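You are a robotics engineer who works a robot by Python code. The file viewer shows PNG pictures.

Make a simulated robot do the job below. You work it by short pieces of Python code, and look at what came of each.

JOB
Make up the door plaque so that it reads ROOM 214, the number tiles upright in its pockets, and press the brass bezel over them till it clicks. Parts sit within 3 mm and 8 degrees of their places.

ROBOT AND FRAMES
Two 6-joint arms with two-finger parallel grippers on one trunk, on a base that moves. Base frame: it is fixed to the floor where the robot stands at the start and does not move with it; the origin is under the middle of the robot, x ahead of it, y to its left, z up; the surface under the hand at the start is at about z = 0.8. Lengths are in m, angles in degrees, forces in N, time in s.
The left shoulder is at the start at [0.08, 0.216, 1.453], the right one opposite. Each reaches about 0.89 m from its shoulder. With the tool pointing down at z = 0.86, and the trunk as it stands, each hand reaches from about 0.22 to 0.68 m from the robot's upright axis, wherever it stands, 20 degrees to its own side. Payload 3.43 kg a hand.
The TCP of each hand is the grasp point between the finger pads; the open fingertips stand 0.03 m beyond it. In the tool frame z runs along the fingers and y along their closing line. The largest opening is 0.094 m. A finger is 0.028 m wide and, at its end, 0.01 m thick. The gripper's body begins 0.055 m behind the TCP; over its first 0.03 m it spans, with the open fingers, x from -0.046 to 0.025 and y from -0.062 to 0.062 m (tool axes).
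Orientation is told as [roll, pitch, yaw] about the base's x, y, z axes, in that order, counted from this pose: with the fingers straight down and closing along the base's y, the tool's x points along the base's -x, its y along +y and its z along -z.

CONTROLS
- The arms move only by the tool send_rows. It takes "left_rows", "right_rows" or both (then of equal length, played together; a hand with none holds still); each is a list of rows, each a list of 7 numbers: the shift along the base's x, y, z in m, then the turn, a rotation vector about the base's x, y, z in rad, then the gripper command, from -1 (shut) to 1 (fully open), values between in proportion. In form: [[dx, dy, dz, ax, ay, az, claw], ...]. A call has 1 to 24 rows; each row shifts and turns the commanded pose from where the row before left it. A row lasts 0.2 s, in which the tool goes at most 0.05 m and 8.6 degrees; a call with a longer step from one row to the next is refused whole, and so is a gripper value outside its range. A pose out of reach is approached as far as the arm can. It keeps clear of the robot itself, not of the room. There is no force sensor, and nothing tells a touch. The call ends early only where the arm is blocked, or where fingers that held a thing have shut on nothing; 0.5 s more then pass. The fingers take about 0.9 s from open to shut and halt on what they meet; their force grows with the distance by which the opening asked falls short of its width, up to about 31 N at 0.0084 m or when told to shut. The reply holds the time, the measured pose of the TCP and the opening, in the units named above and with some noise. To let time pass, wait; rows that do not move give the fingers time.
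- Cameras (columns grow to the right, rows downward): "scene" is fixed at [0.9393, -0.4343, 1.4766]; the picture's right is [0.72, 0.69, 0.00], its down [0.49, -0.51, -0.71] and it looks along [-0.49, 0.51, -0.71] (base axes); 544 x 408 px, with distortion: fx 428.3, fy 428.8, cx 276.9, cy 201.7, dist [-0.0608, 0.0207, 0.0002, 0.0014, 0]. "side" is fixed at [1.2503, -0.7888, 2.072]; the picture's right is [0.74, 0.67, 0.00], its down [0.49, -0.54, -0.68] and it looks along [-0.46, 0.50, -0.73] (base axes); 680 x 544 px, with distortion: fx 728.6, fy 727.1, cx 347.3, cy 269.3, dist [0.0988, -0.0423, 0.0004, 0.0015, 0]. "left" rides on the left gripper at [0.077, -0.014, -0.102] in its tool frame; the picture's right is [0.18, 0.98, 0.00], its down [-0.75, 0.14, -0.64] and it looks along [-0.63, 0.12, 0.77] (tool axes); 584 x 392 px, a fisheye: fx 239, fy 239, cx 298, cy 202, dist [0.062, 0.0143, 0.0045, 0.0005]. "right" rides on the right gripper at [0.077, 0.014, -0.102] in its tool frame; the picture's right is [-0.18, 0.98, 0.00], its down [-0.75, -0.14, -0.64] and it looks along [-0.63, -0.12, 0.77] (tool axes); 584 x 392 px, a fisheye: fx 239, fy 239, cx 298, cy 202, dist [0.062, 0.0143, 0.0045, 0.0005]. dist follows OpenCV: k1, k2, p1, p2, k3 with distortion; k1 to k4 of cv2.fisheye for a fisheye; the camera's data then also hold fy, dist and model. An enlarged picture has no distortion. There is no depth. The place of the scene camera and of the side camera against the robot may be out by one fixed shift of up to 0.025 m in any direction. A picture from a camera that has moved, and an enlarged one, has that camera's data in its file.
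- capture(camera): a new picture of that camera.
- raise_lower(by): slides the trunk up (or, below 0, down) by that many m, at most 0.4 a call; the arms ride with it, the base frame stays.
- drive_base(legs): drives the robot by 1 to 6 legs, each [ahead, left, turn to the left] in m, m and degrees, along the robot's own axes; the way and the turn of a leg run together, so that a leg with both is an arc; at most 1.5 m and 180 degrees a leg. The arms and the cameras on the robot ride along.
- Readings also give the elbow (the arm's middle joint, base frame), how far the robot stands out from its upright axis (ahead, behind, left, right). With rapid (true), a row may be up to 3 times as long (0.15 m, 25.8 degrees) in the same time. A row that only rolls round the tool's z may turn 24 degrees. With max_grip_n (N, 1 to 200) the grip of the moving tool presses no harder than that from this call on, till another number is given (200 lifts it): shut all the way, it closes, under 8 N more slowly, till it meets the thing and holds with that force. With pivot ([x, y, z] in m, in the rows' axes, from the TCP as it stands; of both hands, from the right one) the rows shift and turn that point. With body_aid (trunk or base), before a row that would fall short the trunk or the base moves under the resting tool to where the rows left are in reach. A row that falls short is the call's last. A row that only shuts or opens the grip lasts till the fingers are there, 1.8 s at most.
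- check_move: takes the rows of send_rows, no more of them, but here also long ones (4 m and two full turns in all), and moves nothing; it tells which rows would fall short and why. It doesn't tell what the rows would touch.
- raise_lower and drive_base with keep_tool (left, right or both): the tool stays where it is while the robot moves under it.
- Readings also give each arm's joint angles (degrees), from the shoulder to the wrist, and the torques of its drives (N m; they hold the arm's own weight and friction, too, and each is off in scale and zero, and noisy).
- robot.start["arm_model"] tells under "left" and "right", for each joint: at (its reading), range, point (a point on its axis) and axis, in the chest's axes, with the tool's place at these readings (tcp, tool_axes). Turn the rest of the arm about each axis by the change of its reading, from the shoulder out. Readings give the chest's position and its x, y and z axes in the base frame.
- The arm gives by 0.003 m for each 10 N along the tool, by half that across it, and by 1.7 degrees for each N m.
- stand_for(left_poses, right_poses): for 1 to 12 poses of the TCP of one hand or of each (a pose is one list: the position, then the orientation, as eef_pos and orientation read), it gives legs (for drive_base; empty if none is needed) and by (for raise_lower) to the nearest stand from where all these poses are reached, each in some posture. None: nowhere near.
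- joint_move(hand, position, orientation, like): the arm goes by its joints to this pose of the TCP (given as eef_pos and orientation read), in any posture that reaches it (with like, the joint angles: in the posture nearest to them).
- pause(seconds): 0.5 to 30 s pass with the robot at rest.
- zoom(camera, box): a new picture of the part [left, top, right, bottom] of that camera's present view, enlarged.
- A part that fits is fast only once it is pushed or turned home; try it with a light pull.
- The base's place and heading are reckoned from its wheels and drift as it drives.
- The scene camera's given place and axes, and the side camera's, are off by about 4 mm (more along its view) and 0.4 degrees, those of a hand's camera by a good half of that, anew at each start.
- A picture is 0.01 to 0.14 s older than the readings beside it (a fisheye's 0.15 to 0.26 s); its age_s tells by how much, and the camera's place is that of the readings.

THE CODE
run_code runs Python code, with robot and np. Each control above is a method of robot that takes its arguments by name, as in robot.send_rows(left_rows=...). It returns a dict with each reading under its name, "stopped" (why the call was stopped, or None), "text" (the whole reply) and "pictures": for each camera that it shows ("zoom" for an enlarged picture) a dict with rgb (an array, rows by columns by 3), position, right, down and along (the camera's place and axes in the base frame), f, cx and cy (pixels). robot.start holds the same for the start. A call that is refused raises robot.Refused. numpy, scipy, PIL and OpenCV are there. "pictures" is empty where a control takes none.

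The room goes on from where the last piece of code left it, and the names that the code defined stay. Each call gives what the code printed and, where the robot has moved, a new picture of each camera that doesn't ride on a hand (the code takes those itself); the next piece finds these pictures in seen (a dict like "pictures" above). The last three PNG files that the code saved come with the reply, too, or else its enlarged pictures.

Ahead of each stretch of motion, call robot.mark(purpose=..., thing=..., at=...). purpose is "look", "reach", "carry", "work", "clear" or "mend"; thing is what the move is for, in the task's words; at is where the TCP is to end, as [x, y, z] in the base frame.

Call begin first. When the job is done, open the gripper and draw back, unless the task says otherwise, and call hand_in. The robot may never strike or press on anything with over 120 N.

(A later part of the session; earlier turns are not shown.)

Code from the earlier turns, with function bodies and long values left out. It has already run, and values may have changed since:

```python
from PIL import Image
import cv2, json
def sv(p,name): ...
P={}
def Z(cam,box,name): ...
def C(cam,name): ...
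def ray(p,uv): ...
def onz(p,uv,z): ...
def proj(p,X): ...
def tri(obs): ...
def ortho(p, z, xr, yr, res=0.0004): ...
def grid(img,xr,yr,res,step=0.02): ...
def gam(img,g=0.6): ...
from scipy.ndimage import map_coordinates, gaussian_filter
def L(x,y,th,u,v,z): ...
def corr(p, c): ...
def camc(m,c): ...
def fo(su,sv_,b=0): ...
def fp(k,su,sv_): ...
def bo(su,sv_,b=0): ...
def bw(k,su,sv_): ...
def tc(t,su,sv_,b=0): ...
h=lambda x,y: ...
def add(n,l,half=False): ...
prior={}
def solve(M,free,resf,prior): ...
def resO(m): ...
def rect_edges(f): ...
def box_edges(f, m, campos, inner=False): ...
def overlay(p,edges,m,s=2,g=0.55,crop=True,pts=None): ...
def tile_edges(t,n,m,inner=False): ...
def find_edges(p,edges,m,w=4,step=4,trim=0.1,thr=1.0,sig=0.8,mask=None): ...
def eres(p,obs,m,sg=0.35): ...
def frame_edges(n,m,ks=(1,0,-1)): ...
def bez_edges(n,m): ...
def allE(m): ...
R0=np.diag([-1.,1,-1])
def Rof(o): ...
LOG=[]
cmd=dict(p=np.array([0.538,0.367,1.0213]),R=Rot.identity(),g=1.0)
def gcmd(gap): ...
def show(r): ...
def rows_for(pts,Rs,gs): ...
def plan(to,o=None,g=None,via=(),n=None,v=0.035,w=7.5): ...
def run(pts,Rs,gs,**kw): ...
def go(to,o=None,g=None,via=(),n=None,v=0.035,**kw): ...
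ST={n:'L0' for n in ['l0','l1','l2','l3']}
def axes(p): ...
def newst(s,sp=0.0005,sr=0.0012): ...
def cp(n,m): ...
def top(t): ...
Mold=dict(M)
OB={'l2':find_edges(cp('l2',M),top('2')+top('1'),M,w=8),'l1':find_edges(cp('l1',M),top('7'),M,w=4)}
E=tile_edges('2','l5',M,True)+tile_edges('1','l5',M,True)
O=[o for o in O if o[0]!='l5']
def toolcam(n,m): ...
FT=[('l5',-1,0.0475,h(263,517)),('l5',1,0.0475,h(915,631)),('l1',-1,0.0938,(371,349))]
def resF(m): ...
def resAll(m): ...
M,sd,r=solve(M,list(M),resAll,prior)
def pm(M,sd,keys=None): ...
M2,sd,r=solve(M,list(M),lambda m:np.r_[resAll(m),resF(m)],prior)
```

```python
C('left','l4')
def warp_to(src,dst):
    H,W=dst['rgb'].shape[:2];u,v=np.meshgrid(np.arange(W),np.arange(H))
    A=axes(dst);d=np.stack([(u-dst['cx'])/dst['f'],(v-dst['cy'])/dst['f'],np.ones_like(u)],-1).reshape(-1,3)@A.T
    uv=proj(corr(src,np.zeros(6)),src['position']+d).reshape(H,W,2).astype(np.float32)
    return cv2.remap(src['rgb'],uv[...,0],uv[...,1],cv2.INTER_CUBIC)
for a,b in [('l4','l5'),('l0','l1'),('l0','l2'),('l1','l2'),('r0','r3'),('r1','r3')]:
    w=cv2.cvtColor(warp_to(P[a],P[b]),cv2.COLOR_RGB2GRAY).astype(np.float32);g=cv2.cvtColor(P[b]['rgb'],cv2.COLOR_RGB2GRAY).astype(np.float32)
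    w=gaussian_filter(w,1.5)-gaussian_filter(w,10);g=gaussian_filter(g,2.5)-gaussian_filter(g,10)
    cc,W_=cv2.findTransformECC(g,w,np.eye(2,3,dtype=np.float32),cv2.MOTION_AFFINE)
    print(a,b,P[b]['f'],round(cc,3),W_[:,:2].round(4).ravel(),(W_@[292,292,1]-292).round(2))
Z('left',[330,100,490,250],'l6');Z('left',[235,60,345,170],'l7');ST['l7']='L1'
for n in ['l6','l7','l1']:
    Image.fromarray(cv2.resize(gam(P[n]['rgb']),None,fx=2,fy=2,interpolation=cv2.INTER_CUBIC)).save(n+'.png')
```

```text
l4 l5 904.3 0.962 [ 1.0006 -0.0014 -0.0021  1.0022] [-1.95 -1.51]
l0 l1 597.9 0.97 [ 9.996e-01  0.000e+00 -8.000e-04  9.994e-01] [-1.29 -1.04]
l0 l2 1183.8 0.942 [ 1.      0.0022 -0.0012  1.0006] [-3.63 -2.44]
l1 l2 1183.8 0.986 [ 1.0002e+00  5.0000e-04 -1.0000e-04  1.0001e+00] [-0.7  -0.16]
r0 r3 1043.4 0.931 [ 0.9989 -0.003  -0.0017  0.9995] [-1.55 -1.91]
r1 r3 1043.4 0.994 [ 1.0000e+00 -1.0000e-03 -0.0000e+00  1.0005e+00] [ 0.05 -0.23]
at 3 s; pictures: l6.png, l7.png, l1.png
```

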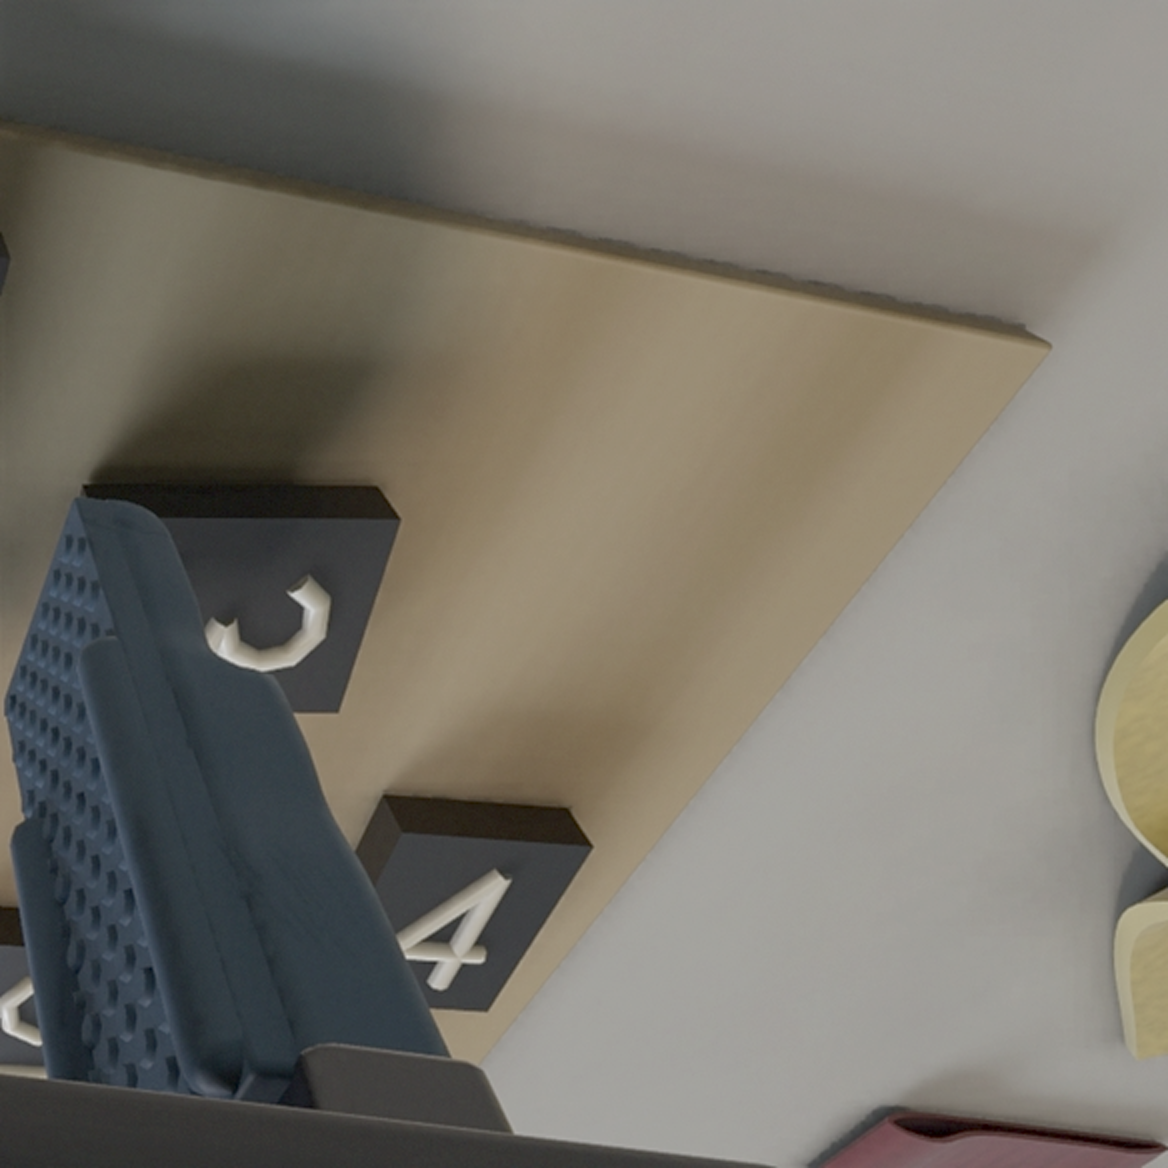

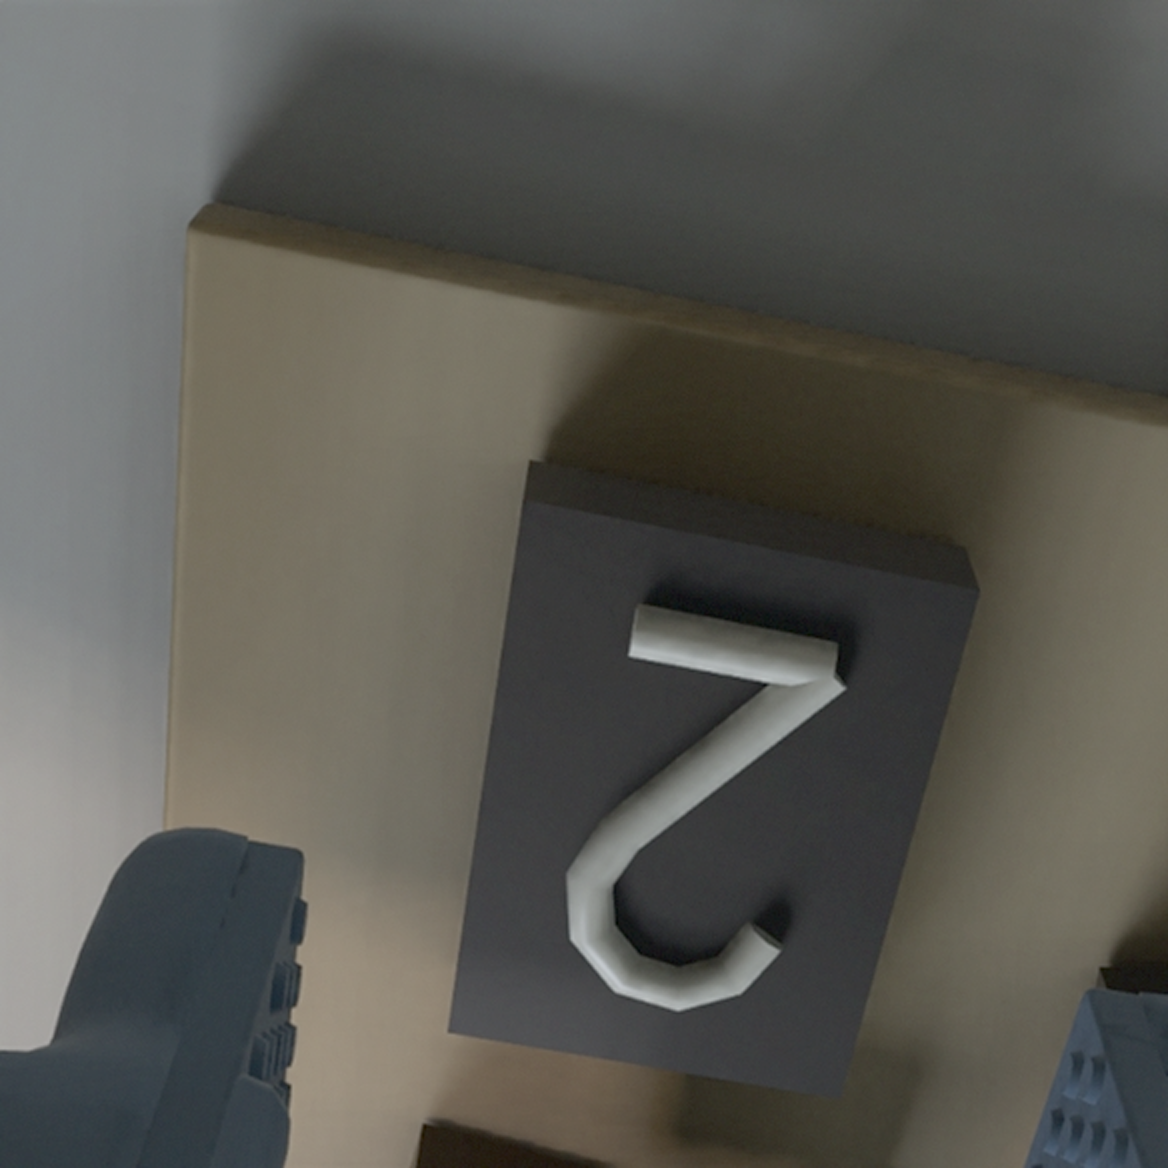

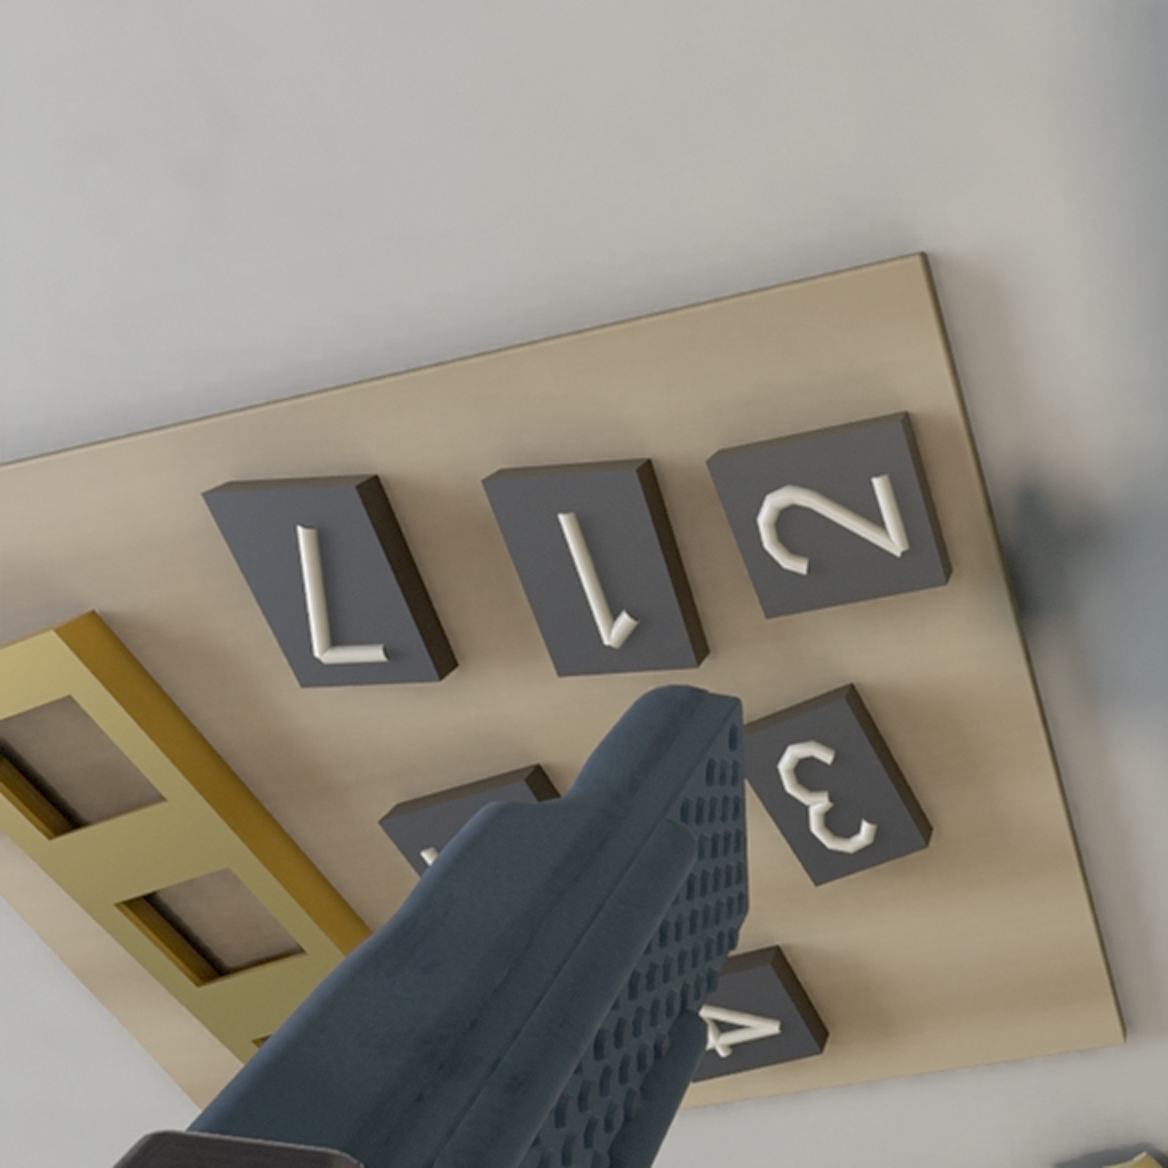

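```python
for n in P: P[n]=dict(P[n]);P[n]['cx']-=.5;P[n]['cy']-=.5
def Z(cam,box,name,st=None,save=False):
    p=dict(robot.zoom(camera=cam,box=box)['pictures']['zoom']);p['cx']-=.5;p['cy']-=.5;P[name]=p
    if st: ST[name]=st
    if save: big(name)
    return p
def big(n,s=2,g=0.6): Image.fromarray(cv2.resize(gam(P[n]['rgb'],g),None,fx=s,fy=s,interpolation=cv2.INTER_CUBIC)).save(n+'.png')
M=dict(M2);M.update(x3=0.634,y3=0.292,a3=31.,kx=0.66,ky=0.2,ka=21.3,ku=0.108,kv=0.16,kz=0.81,lf=1.0)
prior['lc2']=prior['rc2']=(0,0.006);prior['lf']=(1,0.003);prior['fgx']=(0.011,0.003)
def kc(su,sv_): return lambda m:L(m['kx'],m['ky'],m['ka'],su*m['ku'],sv_*m['kv'],m['kz'])
def cp(n,m):
    c=np.array(camc(m,n[0]))
    if n in ST: c=c+np.array([m[ST[n]+'_%d'%i] for i in range(6)])
    q=corr(P[n],c)
    if n[0]=='l': q['f']=q['f']*m['lf']
    return q
def toolcam(n,m):
    p=dict(P[n]);p.update(f=p['f']*m['lf'],position=np.array([0.0769,-0.0142,-0.102]),right=np.array([0.1845,0.9828,0]),down=np.array([-0.7542,0.1416,-0.6412]),along=np.array([-0.6302,0.1183,0.7674]))
    return corr(p,camc(m,'l'))
add('l6',[(tc('3',1,1),(400,519)),(tc('3',1,-1),(339,713)),(tc('3',1,1,1),(380,486)),(tc('3',-1,1,1),(83,484)),(tc('4',1,1),(402,833)),(tc('4',1,-1),(593,846)),(tc('4',-1,-1),(488,1011)),(tc('4',1,1,1),(385,796)),(kc(1,1),(1052,346))],True)
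add('l7',[(kc(-1,1),(188,228))],True)
add('l1',[(tc('3',1,1),(928,845)),(tc('3',1,-1),(817,886)),(tc('3',-1,1),(846,696)),(tc('4',1,1),(771,966)),(tc('4',1,-1),(821,1052)),(kc(-1,1),(920,254)),(kc(1,1),(1122,1043)),
(bo(-1,-1),(53,629)),(bo(-1,-1,1),(93,610)),(bw(-1,-1,-1),(71,695)),(bw(-1,-1,1),(167,800)),(bw(-1,1,1),(51,841)),(bw(0,-1,-1),(229,867)),(bw(0,-1,1),(306,951)),(bw(0,1,1),(197,987)),(bw(0,1,-1),(115,904))],True)
add('s2',[(kc(-1,1),(257,32)),(kc(1,1),(605,121)),(kc(1,-1),(477,519)),(kc(-1,-1),(86,407))])
add('z2',[(kc(-1,1),(201,34)),(kc(1,1),(444,92)),(kc(1,-1),(389,372)),(kc(-1,-1),(89,280))])
FT+=[('l5',1,0.0475,h(817,920),-1),('l1',-1,0.0938,h(748,910),-1)]
def resF(m): return np.concatenate([(proj(toolcam(f[0],m),[m['fgx']*(f[4] if len(f)>4 else 1),f[1]*(f[2]/2+m['fgd']),0.03])[0]-f[3])/(3 if len(f)>4 else 1.2) for f in FT])
M,sd,r=solve(M,list(M),resAll,prior);pm(M,sd)
for f in FT: print(onz(toolcam(f[0],M),f[3],0.03))
M,sd,r=solve(M,list(M),lambda m:np.r_[resAll(m),resF(m)],prior);pm(M,sd);print(resF(M))
print([(n,uv,(proj(cp(n,M),f(M))[0]-uv).round(1)) for n,f,uv in O if np.abs(proj(cp(n,M),f(M))[0]-uv).max()>1.3])
```

```text
fx 0.57611 (0.0014) | fy -0.18152 (0.0025) | fth 21.27401 (0.1378) | Hu 0.02656 (0.0002) | Hv 0.07823 (0.0004) | pu 0.02349 (0.0001) | pv 0.01839 (0.0001) | d 0.05208 (0.0003) | zf 0.82122 (0.0029) | hf 0.00397 (0.0004) | zb 0.80770 (0.0029) | tu 0.02303 (0.0001) | tv 0.01834 (0.0001) | th 0.01031 (0.0001) | x2 0.56129 (0.0009) | y2 0.29281 (0.0009) | a2 -68.93225 (0.1683) | x1 0.58460 (0.0009) | y1 0.23745 (0.0010) | a1 14.46937 (0.1699) | x4 0.71788 (0.0014) | y4 0.26402 (0.0011) | a4 116.01057 (0.2748) | x7 0.59988 (0.0010) | y7 0.17293 (0.0011) | a7 13.38300 (0.2158) | bx 0.70679 (0.0014) | by 0.11755 (0.0014) | ba -62.30672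 (0.1549) | bu 0.03036 (0.0002) | bv 0.08140 (0.0004) | bh 0.01383 (0.0002) | wu 0.02036 (0.0001) | wv 0.01537 (0.0001) | lc0 0.00122 (0.0009) | lc1 -0.00040 (0.0016) | lc2 0.01353 (0.0023) | lc3 0.00259 (0.0021) | lc4 -0.00534 (0.0023) | lc5 -0.00228 (0.0020) | rc0 -0.00352 (0.0022) | rc1 0.00279 (0.0018) | rc2 0.00315 (0.0023) | rc3 0.00034 (0.0030) | rc4 -0.00109 (0.0022) | rc5 -0.00147 (0.0022) | sc0 0.00388 (0.0041) | sc1 0.02037 (0.0039) | sc2 -0.00347 (0.0081) | sc3 -0.00228 (0.0017) | sc4 0.00099 (0.0022) | sc5 0.00333 (0.0020) | zc0 0.00293 (0.0026) | zc1 0.01393 (0.0030) | zc2 -0.01002 (0.0046) | zc3 0.00282 (0.0015) | zc4 0.00134 (0.0020) | zc5 0.00094 (0.0019) | L0_0 0.00023 (0.0005) | L0_1 -0.00063 (0.0006) | L0_2 0.00119 (0.0008) | L0_3 0.00253 (0.0018) | L0_4 -0.00330 (0.0020) | L0_5 -0.00055 (0.0010) | L1_0 -0.00015 (0.0005) | L1_1 0.00059 (0.0006) | L1_2 -0.00099 (0.0007) | L1_3 -0.00197 (0.0016) | L1_4 0.00201 (0.0016) | L1_5 0.00034 (0.0010) | R0_0 -0.00017 (0.0005) | R0_1 0.00014 (0.0005) | R0_2 0.00002 (0.0005) | R0_3 0.00003 (0.0012) | R0_4 -0.00010 (0.0012) | R0_5 -0.00013 (0.0012) | fgx 0.01100 (0.0030) | fgd 0.00050 (0.0007) | x3 0.63260 (0.0011) | y3 0.29361 (0.0010) | a3 31.38575 (0.2818) | kx 0.66716 (0.0012) | ky 0.19901 (0.0011) | ka 21.32897 (0.1377) | ku 0.10987 (0.0006) | kv 0.16027 (0.0008) | kz 0.80537 (0.0029) | lf 0.98956 (0.0035)
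[ 0.01178375 -0.02352294  0.03      ]
[0.01182331 0.02494556 0.03      ]
[ 0.01172687 -0.04609055  0.03      ]
[-0.01536105  0.02501944  0.03      ]
[-0.01499931 -0.04641286  0.03      ]
fx 0.57498 (0.0012) | fy -0.18130 (0.0025) | fth 21.28138 (0.1245) | Hu 0.02656 (0.0001) | Hv 0.07823 (0.0004) | pu 0.02348 (0.0001) | pv 0.01839 (0.0001) | d 0.05207 (0.0003) | zf 0.82117 (0.0018) | hf 0.00396 (0.0004) | zb 0.80757 (0.0017) | tu 0.02303 (0.0001) | tv 0.01834 (0.0001) | th 0.01031 (0.0001) | x2 0.56010 (0.0007) | y2 0.29302 (0.0007) | a2 -68.92835 (0.1555) | x1 0.58342 (0.0008) | y1 0.23766 (0.0008) | a1 14.47434 (0.1567) | x4 0.71671 (0.0012) | y4 0.26423 (0.0009) | a4 116.00939 (0.2669) | x7 0.59870 (0.0008) | y7 0.17317 (0.0010) | a7 13.38580 (0.2064) | bx 0.70562 (0.0012) | by 0.11782 (0.0013) | ba -62.30610 (0.1414) | bu 0.03036 (0.0002) | bv 0.08140 (0.0004) | bh 0.01380 (0.0002) | wu 0.02035 (0.0001) | wv 0.01537 (0.0001) | lc0 0.00077 (0.0003) | lc1 -0.00167 (0.0004) | lc2 0.01252 (0.0014) | lc3 0.00280 (0.0021) | lc4 -0.00563 (0.0021) | lc5 -0.00225 (0.0017) | rc0 -0.00347 (0.0022) | rc1 0.00202 (0.0014) | rc2 0.00250 (0.0016) | rc3 0.00069 (0.0029) | rc4 -0.00118 (0.0021) | rc5 -0.00170 (0.0021) | sc0 0.00362 (0.0039) | sc1 0.01952 (0.0035) | sc2 -0.00282 (0.0078) | sc3 -0.00242 (0.0017) | sc4 0.00072 (0.0021) | sc5 0.00336 (0.0018) | zc0 0.00246 (0.0023) | zc1 0.01324 (0.0024) | zc2 -0.00930 (0.0043) | zc3 0.00272 (0.0015) | zc4 0.00111 (0.0019) | zc5 0.00097 (0.0017) | L0_0 0.00086 (0.0006) | L0_1 -0.00037 (0.0005) | L0_2 0.00139 (0.0008) | L0_3 0.00191 (0.0015) | L0_4 -0.00222 (0.0016) | L0_5 -0.00034 (0.0010) | L1_0 -0.00050 (0.0005) | L1_1 0.00112 (0.0007) | L1_2 -0.00047 (0.0005) | L1_3 -0.00249 (0.0018) | L1_4 0.00183 (0.0015) | L1_5 0.00010 (0.0010) | R0_0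 -0.00017 (0.0005) | R0_1 0.00011 (0.0005) | R0_2 0.00002 (0.0005) | R0_3 0.00006 (0.0012) | R0_4 -0.00011 (0.0012) | R0_5 -0.00015 (0.0012) | fgx 0.01335 (0.0003) | fgd 0.00039 (0.0003) | x3 0.63143 (0.0009) | y3 0.29383 (0.0007) | a3 31.39044 (0.2731) | kx 0.66597 (0.0010) | ky 0.19926 (0.0010) | ka 21.33019 (0.1217) | ku 0.10988 (0.0005) | kv 0.16024 (0.0008) | kz 0.80519 (0.0017) | lf 0.98957 (0.0034)
[ 0.96083246  0.13266184 -0.09564904  0.13145003 -1.72513085 -0.53006208
  0.08815694 -0.70411158 -0.14498564 -0.10132899]
[('s2', (467, 440), array([-1.5,  0. ])), ('s3', (314, 39), array([-1.7,  0. ])), ('s3', (270, 159), array([-2.4, -1.5])), ('s3', (389, 216), array([1.4, 0.1])), ('s3', (204, 241), array([1.2, 1.4])), ('s3', (110, 378), array([0.9, 1.5])), ('z3', (295, 67), array([1. , 1.6])), ('z3', (268, 154), array([-1.7, -0.2])), ('z3', (277, 172), array([ 1.9, -0.1])), ('r2', (277, 467), array([-1.7, -0.1])), ('r2', (386, 427), array([-0.5,  2.1])), ('l5', (223.75, 113.75), array([-4.8, -1.4])), ('l5', (191.75, 333.25), array([-2.2, -0.5])), ('l5', (226.25, 96.75), array([-4.2, -0.2])), ('l5', (177.25, 395.25), array([ 1.4, -0.5])), ('l5', (144.75, 512.25), array([1.5, 0.5])), ('l5', (181.25, 371.75), array([ 1.4, -0.5])), ('l6', (192.25, 397.75), array([-1.6, -0.1])), ('l1', (410.25, 525.75), array([1.6, 1.7])), ('l1', (459.75, 126.75), array([-1.5, -1.8])), ('l1', (560.75, 521.25), array([2.3, 0.1])), ('l1', (152.75, 475.25), array([1.3, 1.8])), ('s2', (257, 32), array([-1.5,  0.8]))]
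at 3 s; pictures: none, as the robot has not moved
```

```python
OB={}
add('l1',[(tc('2',-1,-1),(901,421)),(tc('2',-1,1),(945,584)),(tc('2',1,1),(767,618)),(tc('2',1,-1),(706,461)),
(tc('1',-1,1),(637,469)),(tc('1',1,1),(698,666)),(tc('1',1,-1),(559,676)),(tc('1',-1,-1),(482,480)),
(tc('7',-1,1),(355,484)),(tc('7',1,1),(441,681)),(tc('7',1,-1),(302,687)),(tc('7',-1,-1),(202,494))],True)
M,sd,r=solve(M,list(M),resAll,prior)
OB={'l2':find_edges(cp('l2',M),top('2')+top('1'),M,w=2.5),'l5':find_edges(cp('l5',M),top('2')+top('1'),M,w=2.5)}
M,sd,r=solve(M,list(M),resAll,prior);pm(M,sd,['zb','lf']+['lc%d'%i for i in range(6)])
for f in FT: print(onz(toolcam(f[0],M),f[3],0.03))
M,sd,r=solve(M,list(M),lambda m:np.r_[resAll(m),resF(m)],prior);pm(M,sd);print(resF(M))
print([(n,uv,(proj(cp(n,M),f(M))[0]-uv).round(1)) for n,f,uv in O if np.abs(proj(cp(n,M),f(M))[0]-uv).max()>1.3])
```

```text
zb 0.80959 (0.0027) | lf 1.00250 (0.0022) | lc0 0.00106 (0.0007) | lc1 -0.00062 (0.0015) | lc2 0.00821 (0.0020) | lc3 0.00125 (0.0016) | lc4 0.00005 (0.0019) | lc5 -0.00028 (0.0020)
[ 0.01292609 -0.02359094  0.03      ]
[0.01291114 0.02598245 0.03      ]
[ 0.01289371 -0.04661337  0.03      ]
[-0.01492768  0.02608742  0.03      ]
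[-0.0144052  -0.04681804  0.03      ]
fx 0.57404 (0.0011) | fy -0.17697 (0.0018) | fth 21.20886 (0.1223) | Hu 0.02644 (0.0001) | Hv 0.07781 (0.0003) | pu 0.02336 (0.0001) | pv 0.01829 (0.0001) | d 0.05183 (0.0002) | zf 0.82314 (0.0015) | hf 0.00396 (0.0004) | zb 0.80905 (0.0013) | tu 0.02300 (0.0001) | tv 0.01798 (0.0001) | th 0.01045 (0.0001) | x2 0.56018 (0.0006) | y2 0.29473 (0.0005) | a2 -69.01969 (0.1331) | x1 0.58283 (0.0006) | y1 0.23957 (0.0006) | a1 14.45848 (0.1418) | x4 0.71565 (0.0009) | y4 0.26607 (0.0007) | a4 116.22495 (0.2566) | x7 0.59799 (0.0007) | y7 0.17571 (0.0008) | a7 13.40114 (0.2064) | bx 0.70438 (0.0010) | by 0.12103 (0.0010) | ba -62.31410 (0.1389) | bu 0.03017 (0.0002) | bv 0.08110 (0.0003) | bh 0.01365 (0.0002) | wu 0.02017 (0.0001) | wv 0.01532 (0.0001) | lc0 0.00002 (0.0003) | lc1 -0.00153 (0.0004) | lc2 0.00860 (0.0012) | lc3 0.00168 (0.0016) | lc4 0.00005 (0.0018) | lc5 -0.00025 (0.0017) | rc0 0.00058 (0.0016) | rc1 0.00132 (0.0013) | rc2 0.00168 (0.0014) | rc3 0.00011 (0.0029) | rc4 -0.00267 (0.0021) | rc5 -0.00115 (0.0020) | sc0 0.00647 (0.0036) | sc1 0.01131 (0.0033) | sc2 0.00490 (0.0060) | sc3 -0.00552 (0.0017) | sc4 0.00017 (0.0020) | sc5 0.00445 (0.0018) | zc0 0.00505 (0.0021) | zc1 0.00741 (0.0021) | zc2 -0.00477 (0.0034) | zc3 -0.00031 (0.0015) | zc4 0.00056 (0.0018) | zc5 0.00200 (0.0017) | L0_0 0.00061 (0.0005) | L0_1 -0.00026 (0.0004) | L0_2 -0.00014 (0.0004) | L0_3 0.00078 (0.0011) | L0_4 -0.00047 (0.0011) | L0_5 0.00061 (0.0010) | L1_0 -0.00001 (0.0004) | L1_1 0.00050 (0.0005) | L1_2 0.00036 (0.0004) | L1_3 -0.00094 (0.0012) | L1_4 0.00101 (0.0012) | L1_5 -0.00049 (0.0010) | R0_0 0.00004 (0.0005) | R0_1 0.00008 (0.0005) | R0_2 0.00001 (0.0005) | R0_3 0.00001 (0.0012) | R0_4 -0.00023 (0.0012) | R0_5 -0.00010 (0.0012) | fgx 0.01365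 (0.0003) | fgd 0.00081 (0.0002) | x3 0.63073 (0.0007) | y3 0.29557 (0.0006) | a3 31.18035 (0.2669) | kx 0.66520 (0.0008) | ky 0.20164 (0.0008) | ka 21.31173 (0.1184) | ku 0.10950 (0.0004) | kv 0.15914 (0.0006) | kz 0.80685 (0.0013) | lf 1.00229 (0.0021)
[ 0.41358971  0.13668174 -0.20199446 -0.04817858 -0.86503607 -0.22617433
 -0.08487845 -0.55980854 -0.01396548  0.20564918]
[('z4', (487.25, 338.75), array([-0.1, -1.4])), ('s2', (535, 204), array([-0.1, -1.7])), ('z3', (268, 154), array([-1.9,  0.1])), ('r2', (386, 427), array([-0.7,  2.1])), ('l5', (223.75, 113.75), array([-1.3, -1. ])), ('l1', (560.75, 521.25), array([ 1.3, -0.5])), ('l1', (152.75, 475.25), array([0.9, 1.5])), ('s2', (257, 32), array([-1.6,  0.6]))]
at 3 s; pictures: none, as the robot has not moved
```

```python
robot.mark(purpose='reach',thing='number tile 2',at=[0.5602,0.2947,0.8432])
r=go([0.5599,0.2941,0.8442],via=[[0.5599,0.2941,0.88]],v=0.02)
r=robot.pause(seconds=0.5);show(r)
newst('L2');Z('left',[215,95,375,255],'l8','L2')
Z('right',[500,60,584,140],'r8');Z('scene',[335,125,415,195],'z8',save=True)
Image.fromarray(overlay(cp('l8',M),tile_edges('2','l8',M,True)+tile_edges('1','l8',M,True),M,2,crop=False)).save('l8.png')
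```

```text
t 4.3 stopped None 
 pos [0.5598, 0.2944, 0.8431] [0.0, 0.1, -68.9] gap 0.0475 
 cmd [0.5599 0.2941 0.8442] [  0.   0. -69.] 
 j [9.2, 23.3, 0.0, 57.8, -0.2, -81.1, -78.1] tq [0.39, 22.99, -0.16, 8.23, -0.09, -0.08, -0.23] 
 chest [0.0003, -0.001, 1.4526] [-0.0017, -0.0002, 0.1]
t 4.8 stopped None 
 pos [0.56, 0.2944, 0.8434] [0.1, 0.1, -68.9] gap 0.0475 
 cmd [0.5599 0.2941 0.8442] [  0.   0. -69.] 
 j [9.2, 23.2, 0.0, 57.9, -0.2, -81.1, -78.1] tq [0.19, 21.67, 0.0, 8.11, -0.08, -0.17, -0.24] 
 chest [0.0005, -0.001, 1.4526] [-0.0017, -0.0002, 0.1]
at 5 s; pictures: scene, side, z8.png, l8.png
```

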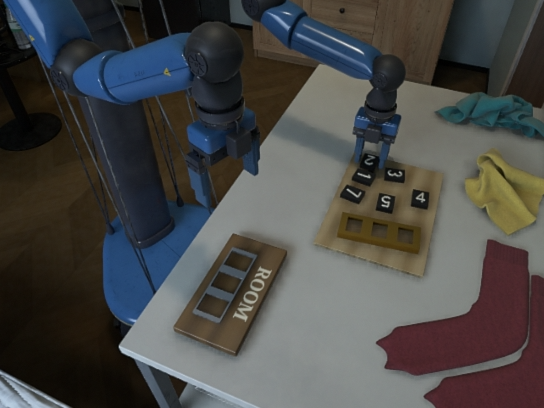

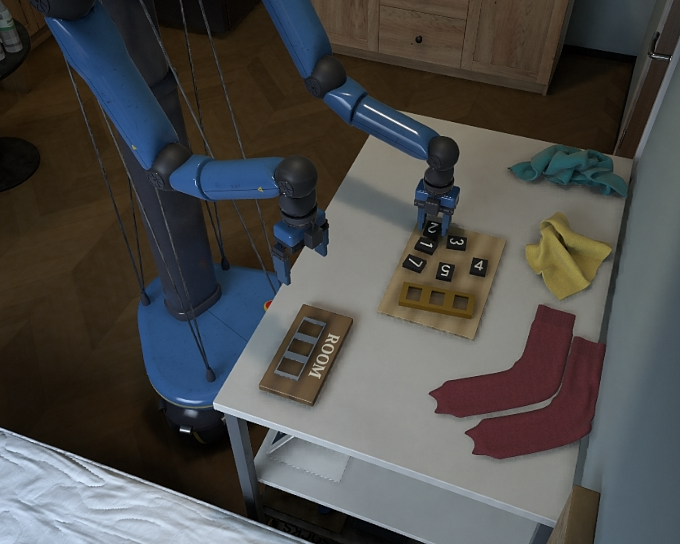

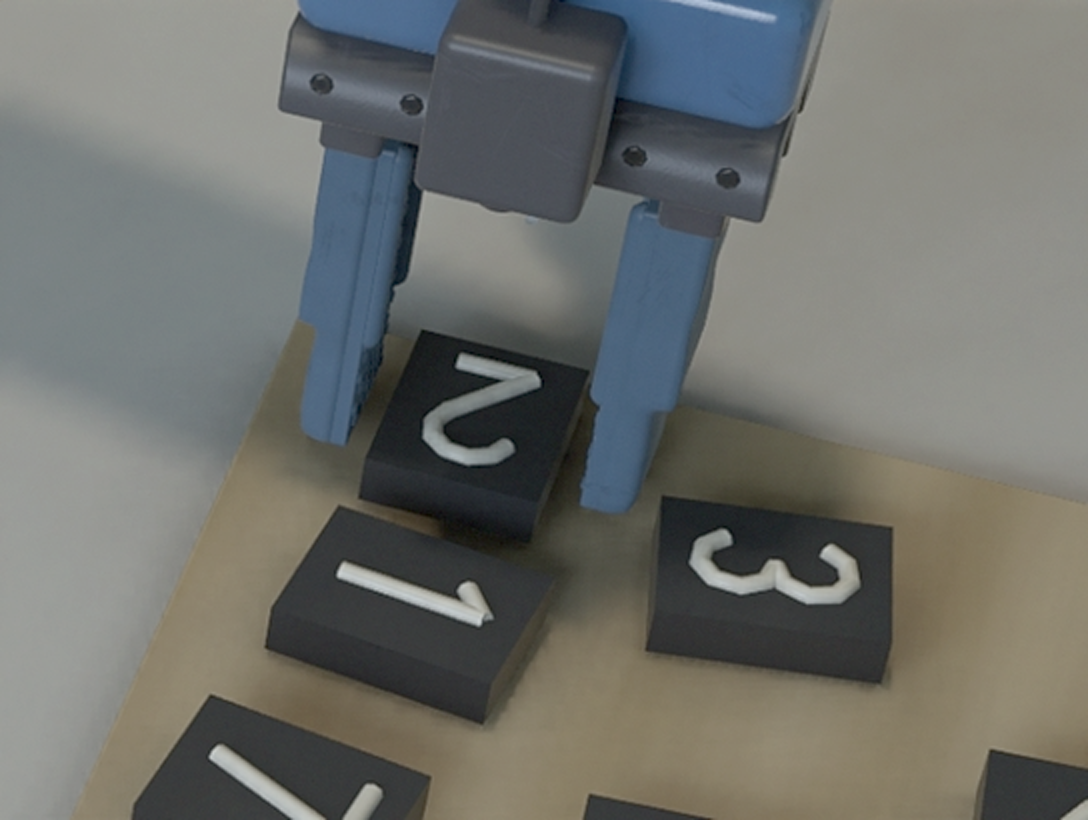

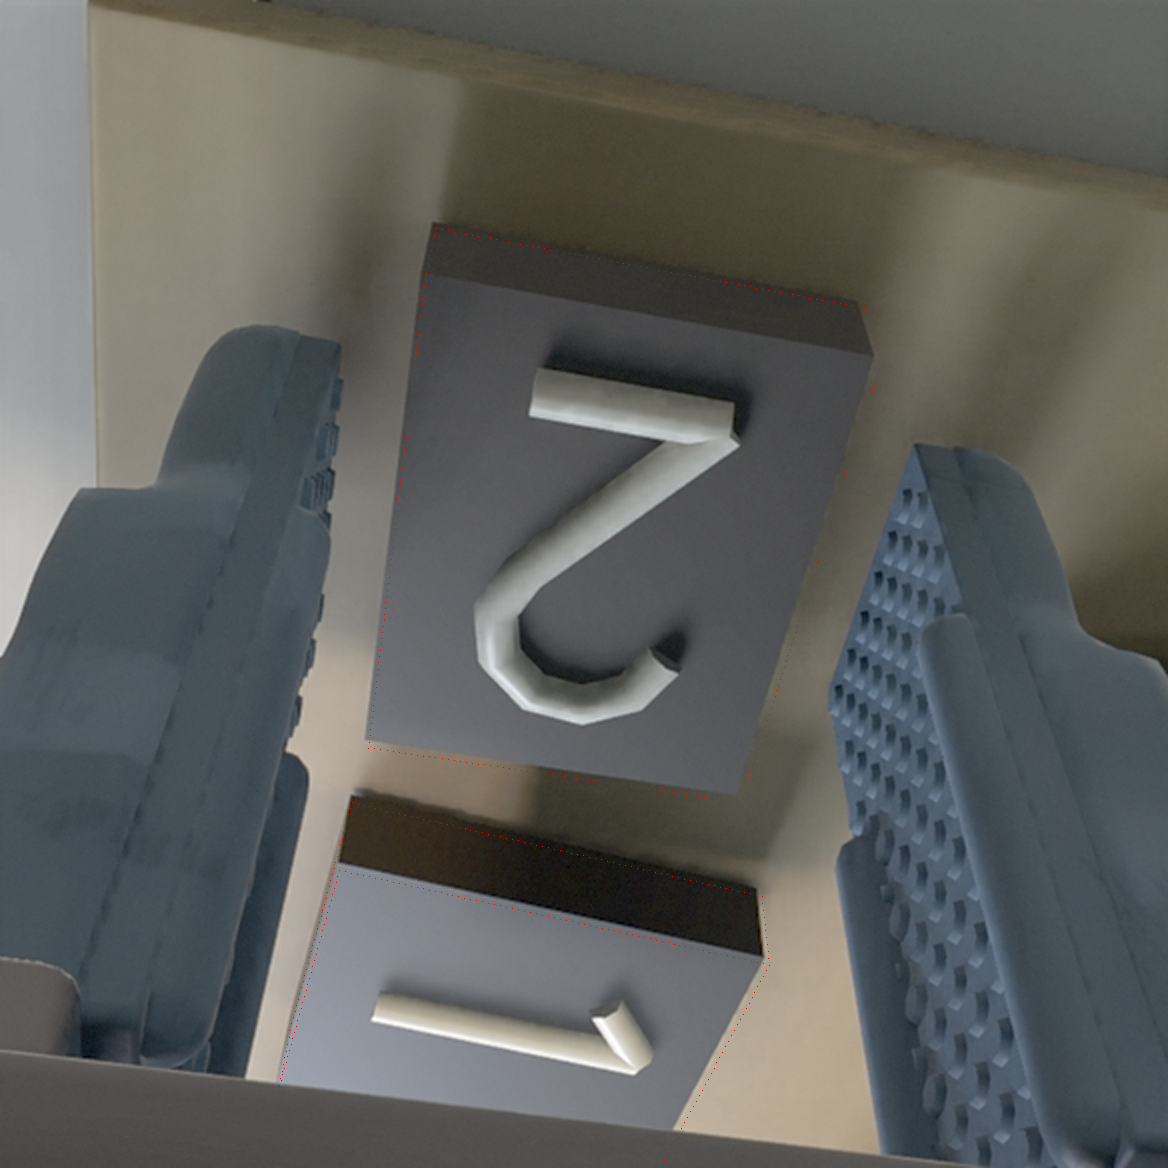

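```python
OB['l8']=find_edges(cp('l8',M),top('2')+[(tc('1',-1,1),tc('1',1,1)),(tc('1',-1,1),tc('1',-1,-1),(.1,.7)),(tc('1',1,1),tc('1',1,-1),(.1,.7))],M,w=5)
add('l8',[(tc('2',-1,-1,1),(433,222)),(tc('2',-1,1,1),(857,303)),(tc('1',-1,1,1),(350,795)),(tc('1',1,1,1),(756,890))],True)
M,sd,r=solve(M,list(M),lambda m:np.r_[resAll(m),resF(m)],prior);pm(M,sd,['zb','tu','tv','th','x2','y2','lf']+['lc%d'%i for i in range(6)]+['L2_%d'%i for i in range(6)])
robot.mark(purpose='reach',thing='number tile 2',at=[0.5602,0.2947,0.8432])
r=run([cmd['p']],[cmd['R']],[-1.],max_grip_n=15)
robot.mark(purpose='carry',thing='number tile 2',at=[0.555,-0.129,0.854])
r=go([0.555,0.20,0.975],[0,0,-30],via=[[0.56,0.294,0.93]])
Z('left',[215,95,375,255],'l9',save=True)
```

```text
zb 0.80858 (0.0011) | tu 0.02305 (0.0001) | tv 0.01800 (0.0001) | th 0.01042 (0.0001) | x2 0.56006 (0.0005) | y2 0.29471 (0.0005) | lf 1.00574 (0.0022) | lc0 0.00012 (0.0003) | lc1 -0.00142 (0.0004) | lc2 0.00786 (0.0011) | lc3 0.00218 (0.0014) | lc4 -0.00030 (0.0017) | lc5 -0.00090 (0.0017) | L2_0 0.00026 (0.0004) | L2_1 0.00031 (0.0004) | L2_2 -0.00011 (0.0004) | L2_3 -0.00035 (0.0011) | L2_4 0.00065 (0.0011) | L2_5 -0.00215 (0.0012)
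t 6.0 stopped None 
 pos [0.5603, 0.294, 0.8436] [0.1, 0.1, -68.9] gap 0.0354 
 cmd [0.5599 0.2941 0.8442] [  0.   0. -69.] 
 j [9.2, 23.3, 0.0, 57.9, -0.2, -81.1, -78.1] tq [-0.36, 21.02, -0.03, 7.83, -0.11, -0.22, -0.21] 
 chest [0.0004, -0.001, 1.4526] [-0.0017, -0.0002, 0.1]
t 7.8 stopped None 
 pos [0.554, 0.201, 0.9752] [0.0, 0.2, -30.1] gap 0.0354 
 cmd [0.555 0.2   0.975] [  0.   0. -30.] 
 j [-1.9, 20.2, 0.0, 86.3, 0.0, -106.6, -28.2] tq [0.7, 22.36, 0.01, 7.94, 0.04, -0.06, -0.25] 
 chest [0.0006, -0.0009, 1.4526] [-0.0017, -0.0002, 0.1]
at 8 s; pictures: scene, side, l9.png
```

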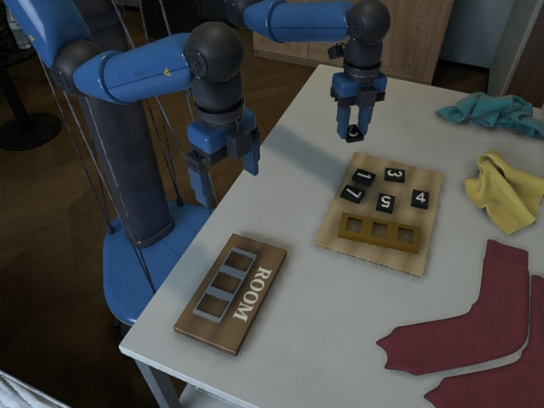

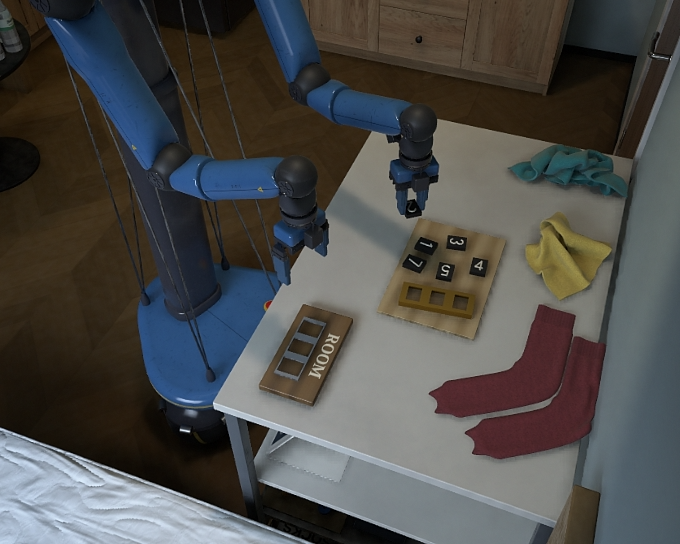

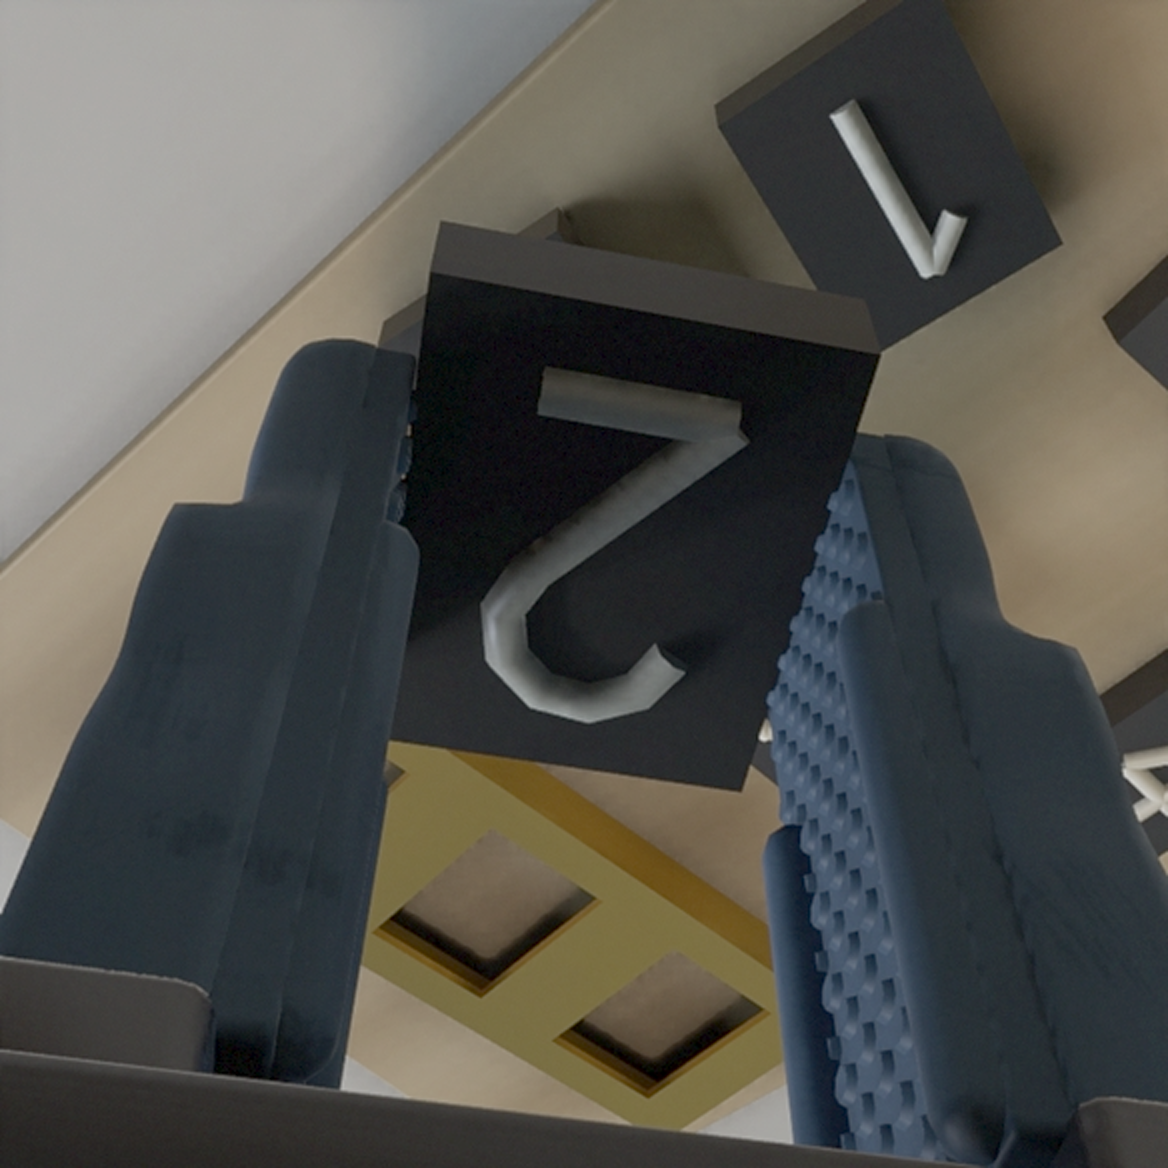

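```python
robot.mark(purpose='carry',thing='number tile 2',at=[0.555,-0.129,0.854])
r=robot.drive_base(legs=[[0.012,-0.03,-28]]);show(r)
if not r['stopped']:
    r=robot.raise_lower(by=-0.07);show(r)
print(r['text'])
```

```text
t 9.8 stopped None 
 pos [0.5891, -0.1135, 0.9752] [-0.1, 0.0, -58.1] gap 0.0354 
 cmd [0.555 0.2   0.975] [  0.   0. -30.] 
 j [-1.8, 20.2, 0.0, 86.3, 0.0, -106.6, -28.3] tq [0.2, 21.37, -0.05, 8.41, 0.03, -0.12, -0.26] 
 chest [0.0051, -0.0305, 1.4532] [0.0058, -0.0352, -28.0]
t 11.2 stopped None 
 pos [0.5877, -0.115, 0.9053] [-0.1, 0.1, -58.1] gap 0.0354 
 cmd [0.555 0.2   0.975] [  0.   0. -30.] 
 j [-1.8, 20.3, 0.0, 86.3, 0.0, -106.7, -28.3] tq [0.07, 21.08, -0.02, 7.98, -0.04, -0.07, -0.24] 
 chest [0.0061, -0.0323, 1.3822] [0.0057, -0.0354, -28.0]
t: 11.2
left_eef_pos: [0.5877, -0.115, 0.9053]
left_orientation: [-0.1, 0.1, -58.1]
left_finger_gap: 0.0354
left_joint angles: [-1.8, 20.3, 0.0, 86.3, 0.0, -106.7, -28.3]
left_joint torques: [0.07, 21.08, -0.02, 7.98, -0.04, -0.07, -0.24]
left_elbow: [0.3145, 0.0428, 1.0536]
right_eef_pos: [0.4165, -0.3838, 0.9515]
right_orientation: [0.0, -0.1, -28.0]
right_finger_gap: 0.0938
right_joint angles: [-12.5, 19.5, 0.0, 95.9, 0.0, -115.3, 12.5]
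right_joint torques: [0.23, 11.13, -0.21, 5.06, 0.09, -0.04, 0.02]
right_elbow: [0.1239, -0.3021, 1.0564]
trunk travel left (down, up): [-0.714, 0.126]
robot x, y, heading: [0.0057, -0.0354, -28.0]
stands out: [0.603, 0.377, 0.378, 0.361]
chest position: [0.0061, -0.0323, 1.3822]
chest axes: [[0.8828, -0.4697, -0.0003], [0.4697, 0.8828, 0.0], [0.0003, -0.0001, 1.0]]
at 11 s; pictures: scene, side
```

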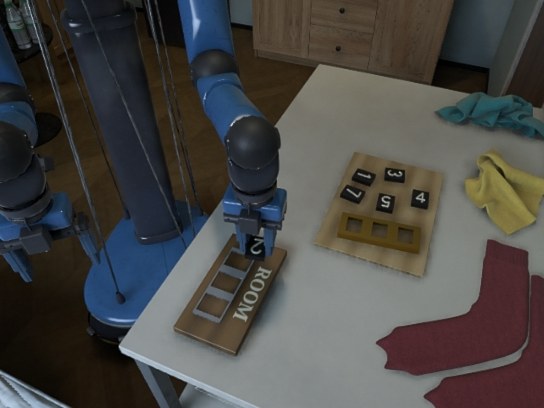

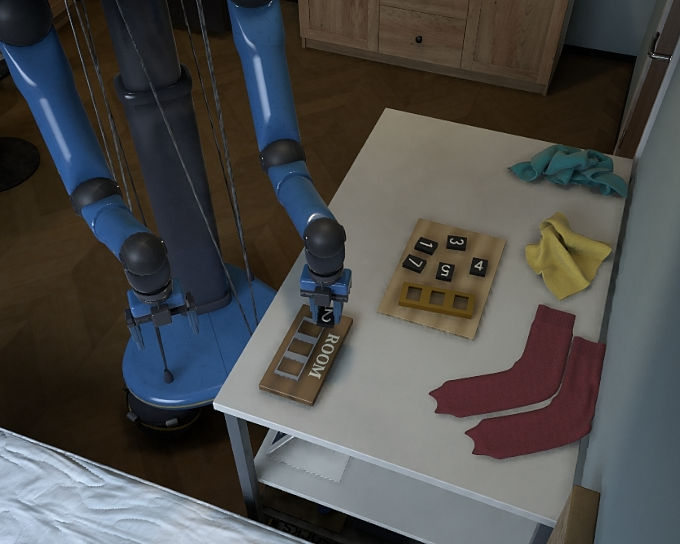

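```python
r=robot.pause(seconds=0.5)
cmd.update(p=np.array(r['left_eef_pos']),R=Rof([0,0,-58.1]));show(r)
M.update(dx=0.,dy=0.,da=0.);prior.update(dx=(0,0.01),dy=(0,0.01),da=(0,1.0))
OLD={'L0','L1','L2','R0'}
def cp(n,m):
    c=np.array(camc(m,n[0]))
    if n in ST: c=c+np.array([m[ST[n]+'_%d'%i] for i in range(6)])
    q=corr(P[n],c)
    if n[0]=='l': q['f']=q['f']*m['lf']
    if n[0] in 'sz' or ST.get(n) in OLD:
        a=np.radians(m['da']);Rz=np.array([[np.cos(a),-np.sin(a),0],[np.sin(a),np.cos(a),0],[0,0,1]]);c0=np.array([0.6,0,0])
        q['position']=Rz@(q['position']-c0)+c0+[m['dx'],m['dy'],0]
        for k in ('right','down','along'): q[k]=Rz@q[k]
    return q
def ZA(cam,X,name,st=None,mar=8,save=False):
    p=robot.capture(camera=cam)['pictures'][cam];P[name]=p
    if st: ST[name]=st
    uv=proj(cp(name,M),np.array(X));lo=uv.min(0)-mar;hi=uv.max(0)+mar;H,W=p['rgb'].shape[:2]
    box=[int(max(0,lo[0])),int(max(0,lo[1])),int(min(W,hi[0])),int(min(H,hi[1]))]
    return Z(cam,box,name,st,save)
FC=lambda:[fo(a,b)(M) for a in (1,-1) for b in (1,-1)]
newst('L3');newst('R1')
ZA('left',FC(),'l10','L3');ZA('right',FC(),'r10','R1')
def ftop(ks=(1,0,-1)): return rect_edges(fo)+sum([rect_edges(lambda a,b:fp(k,a,b)) for k in ks],[])
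for n in ['l10','r10']: Image.fromarray(overlay(cp(n,M),ftop(),M,2,crop=False)).save(n+'.png')
```

```text
t 11.7 stopped None 
 pos [0.5876, -0.1149, 0.9049] [-0.1, 0.1, -58.2] gap 0.0354 
 cmd [ 0.5876 -0.1149  0.9049] [  0.    0.  -58.1] 
 j [-1.8, 20.3, 0.0, 86.2, 0.0, -106.7, -28.3] tq [0.14, 21.5, 0.16, 8.14, -0.06, -0.12, -0.25] 
 chest [0.0061, -0.0322, 1.3822] [0.0057, -0.0354, -28.0]
at 12 s; pictures: scene, side, l10.png, r10.png
```

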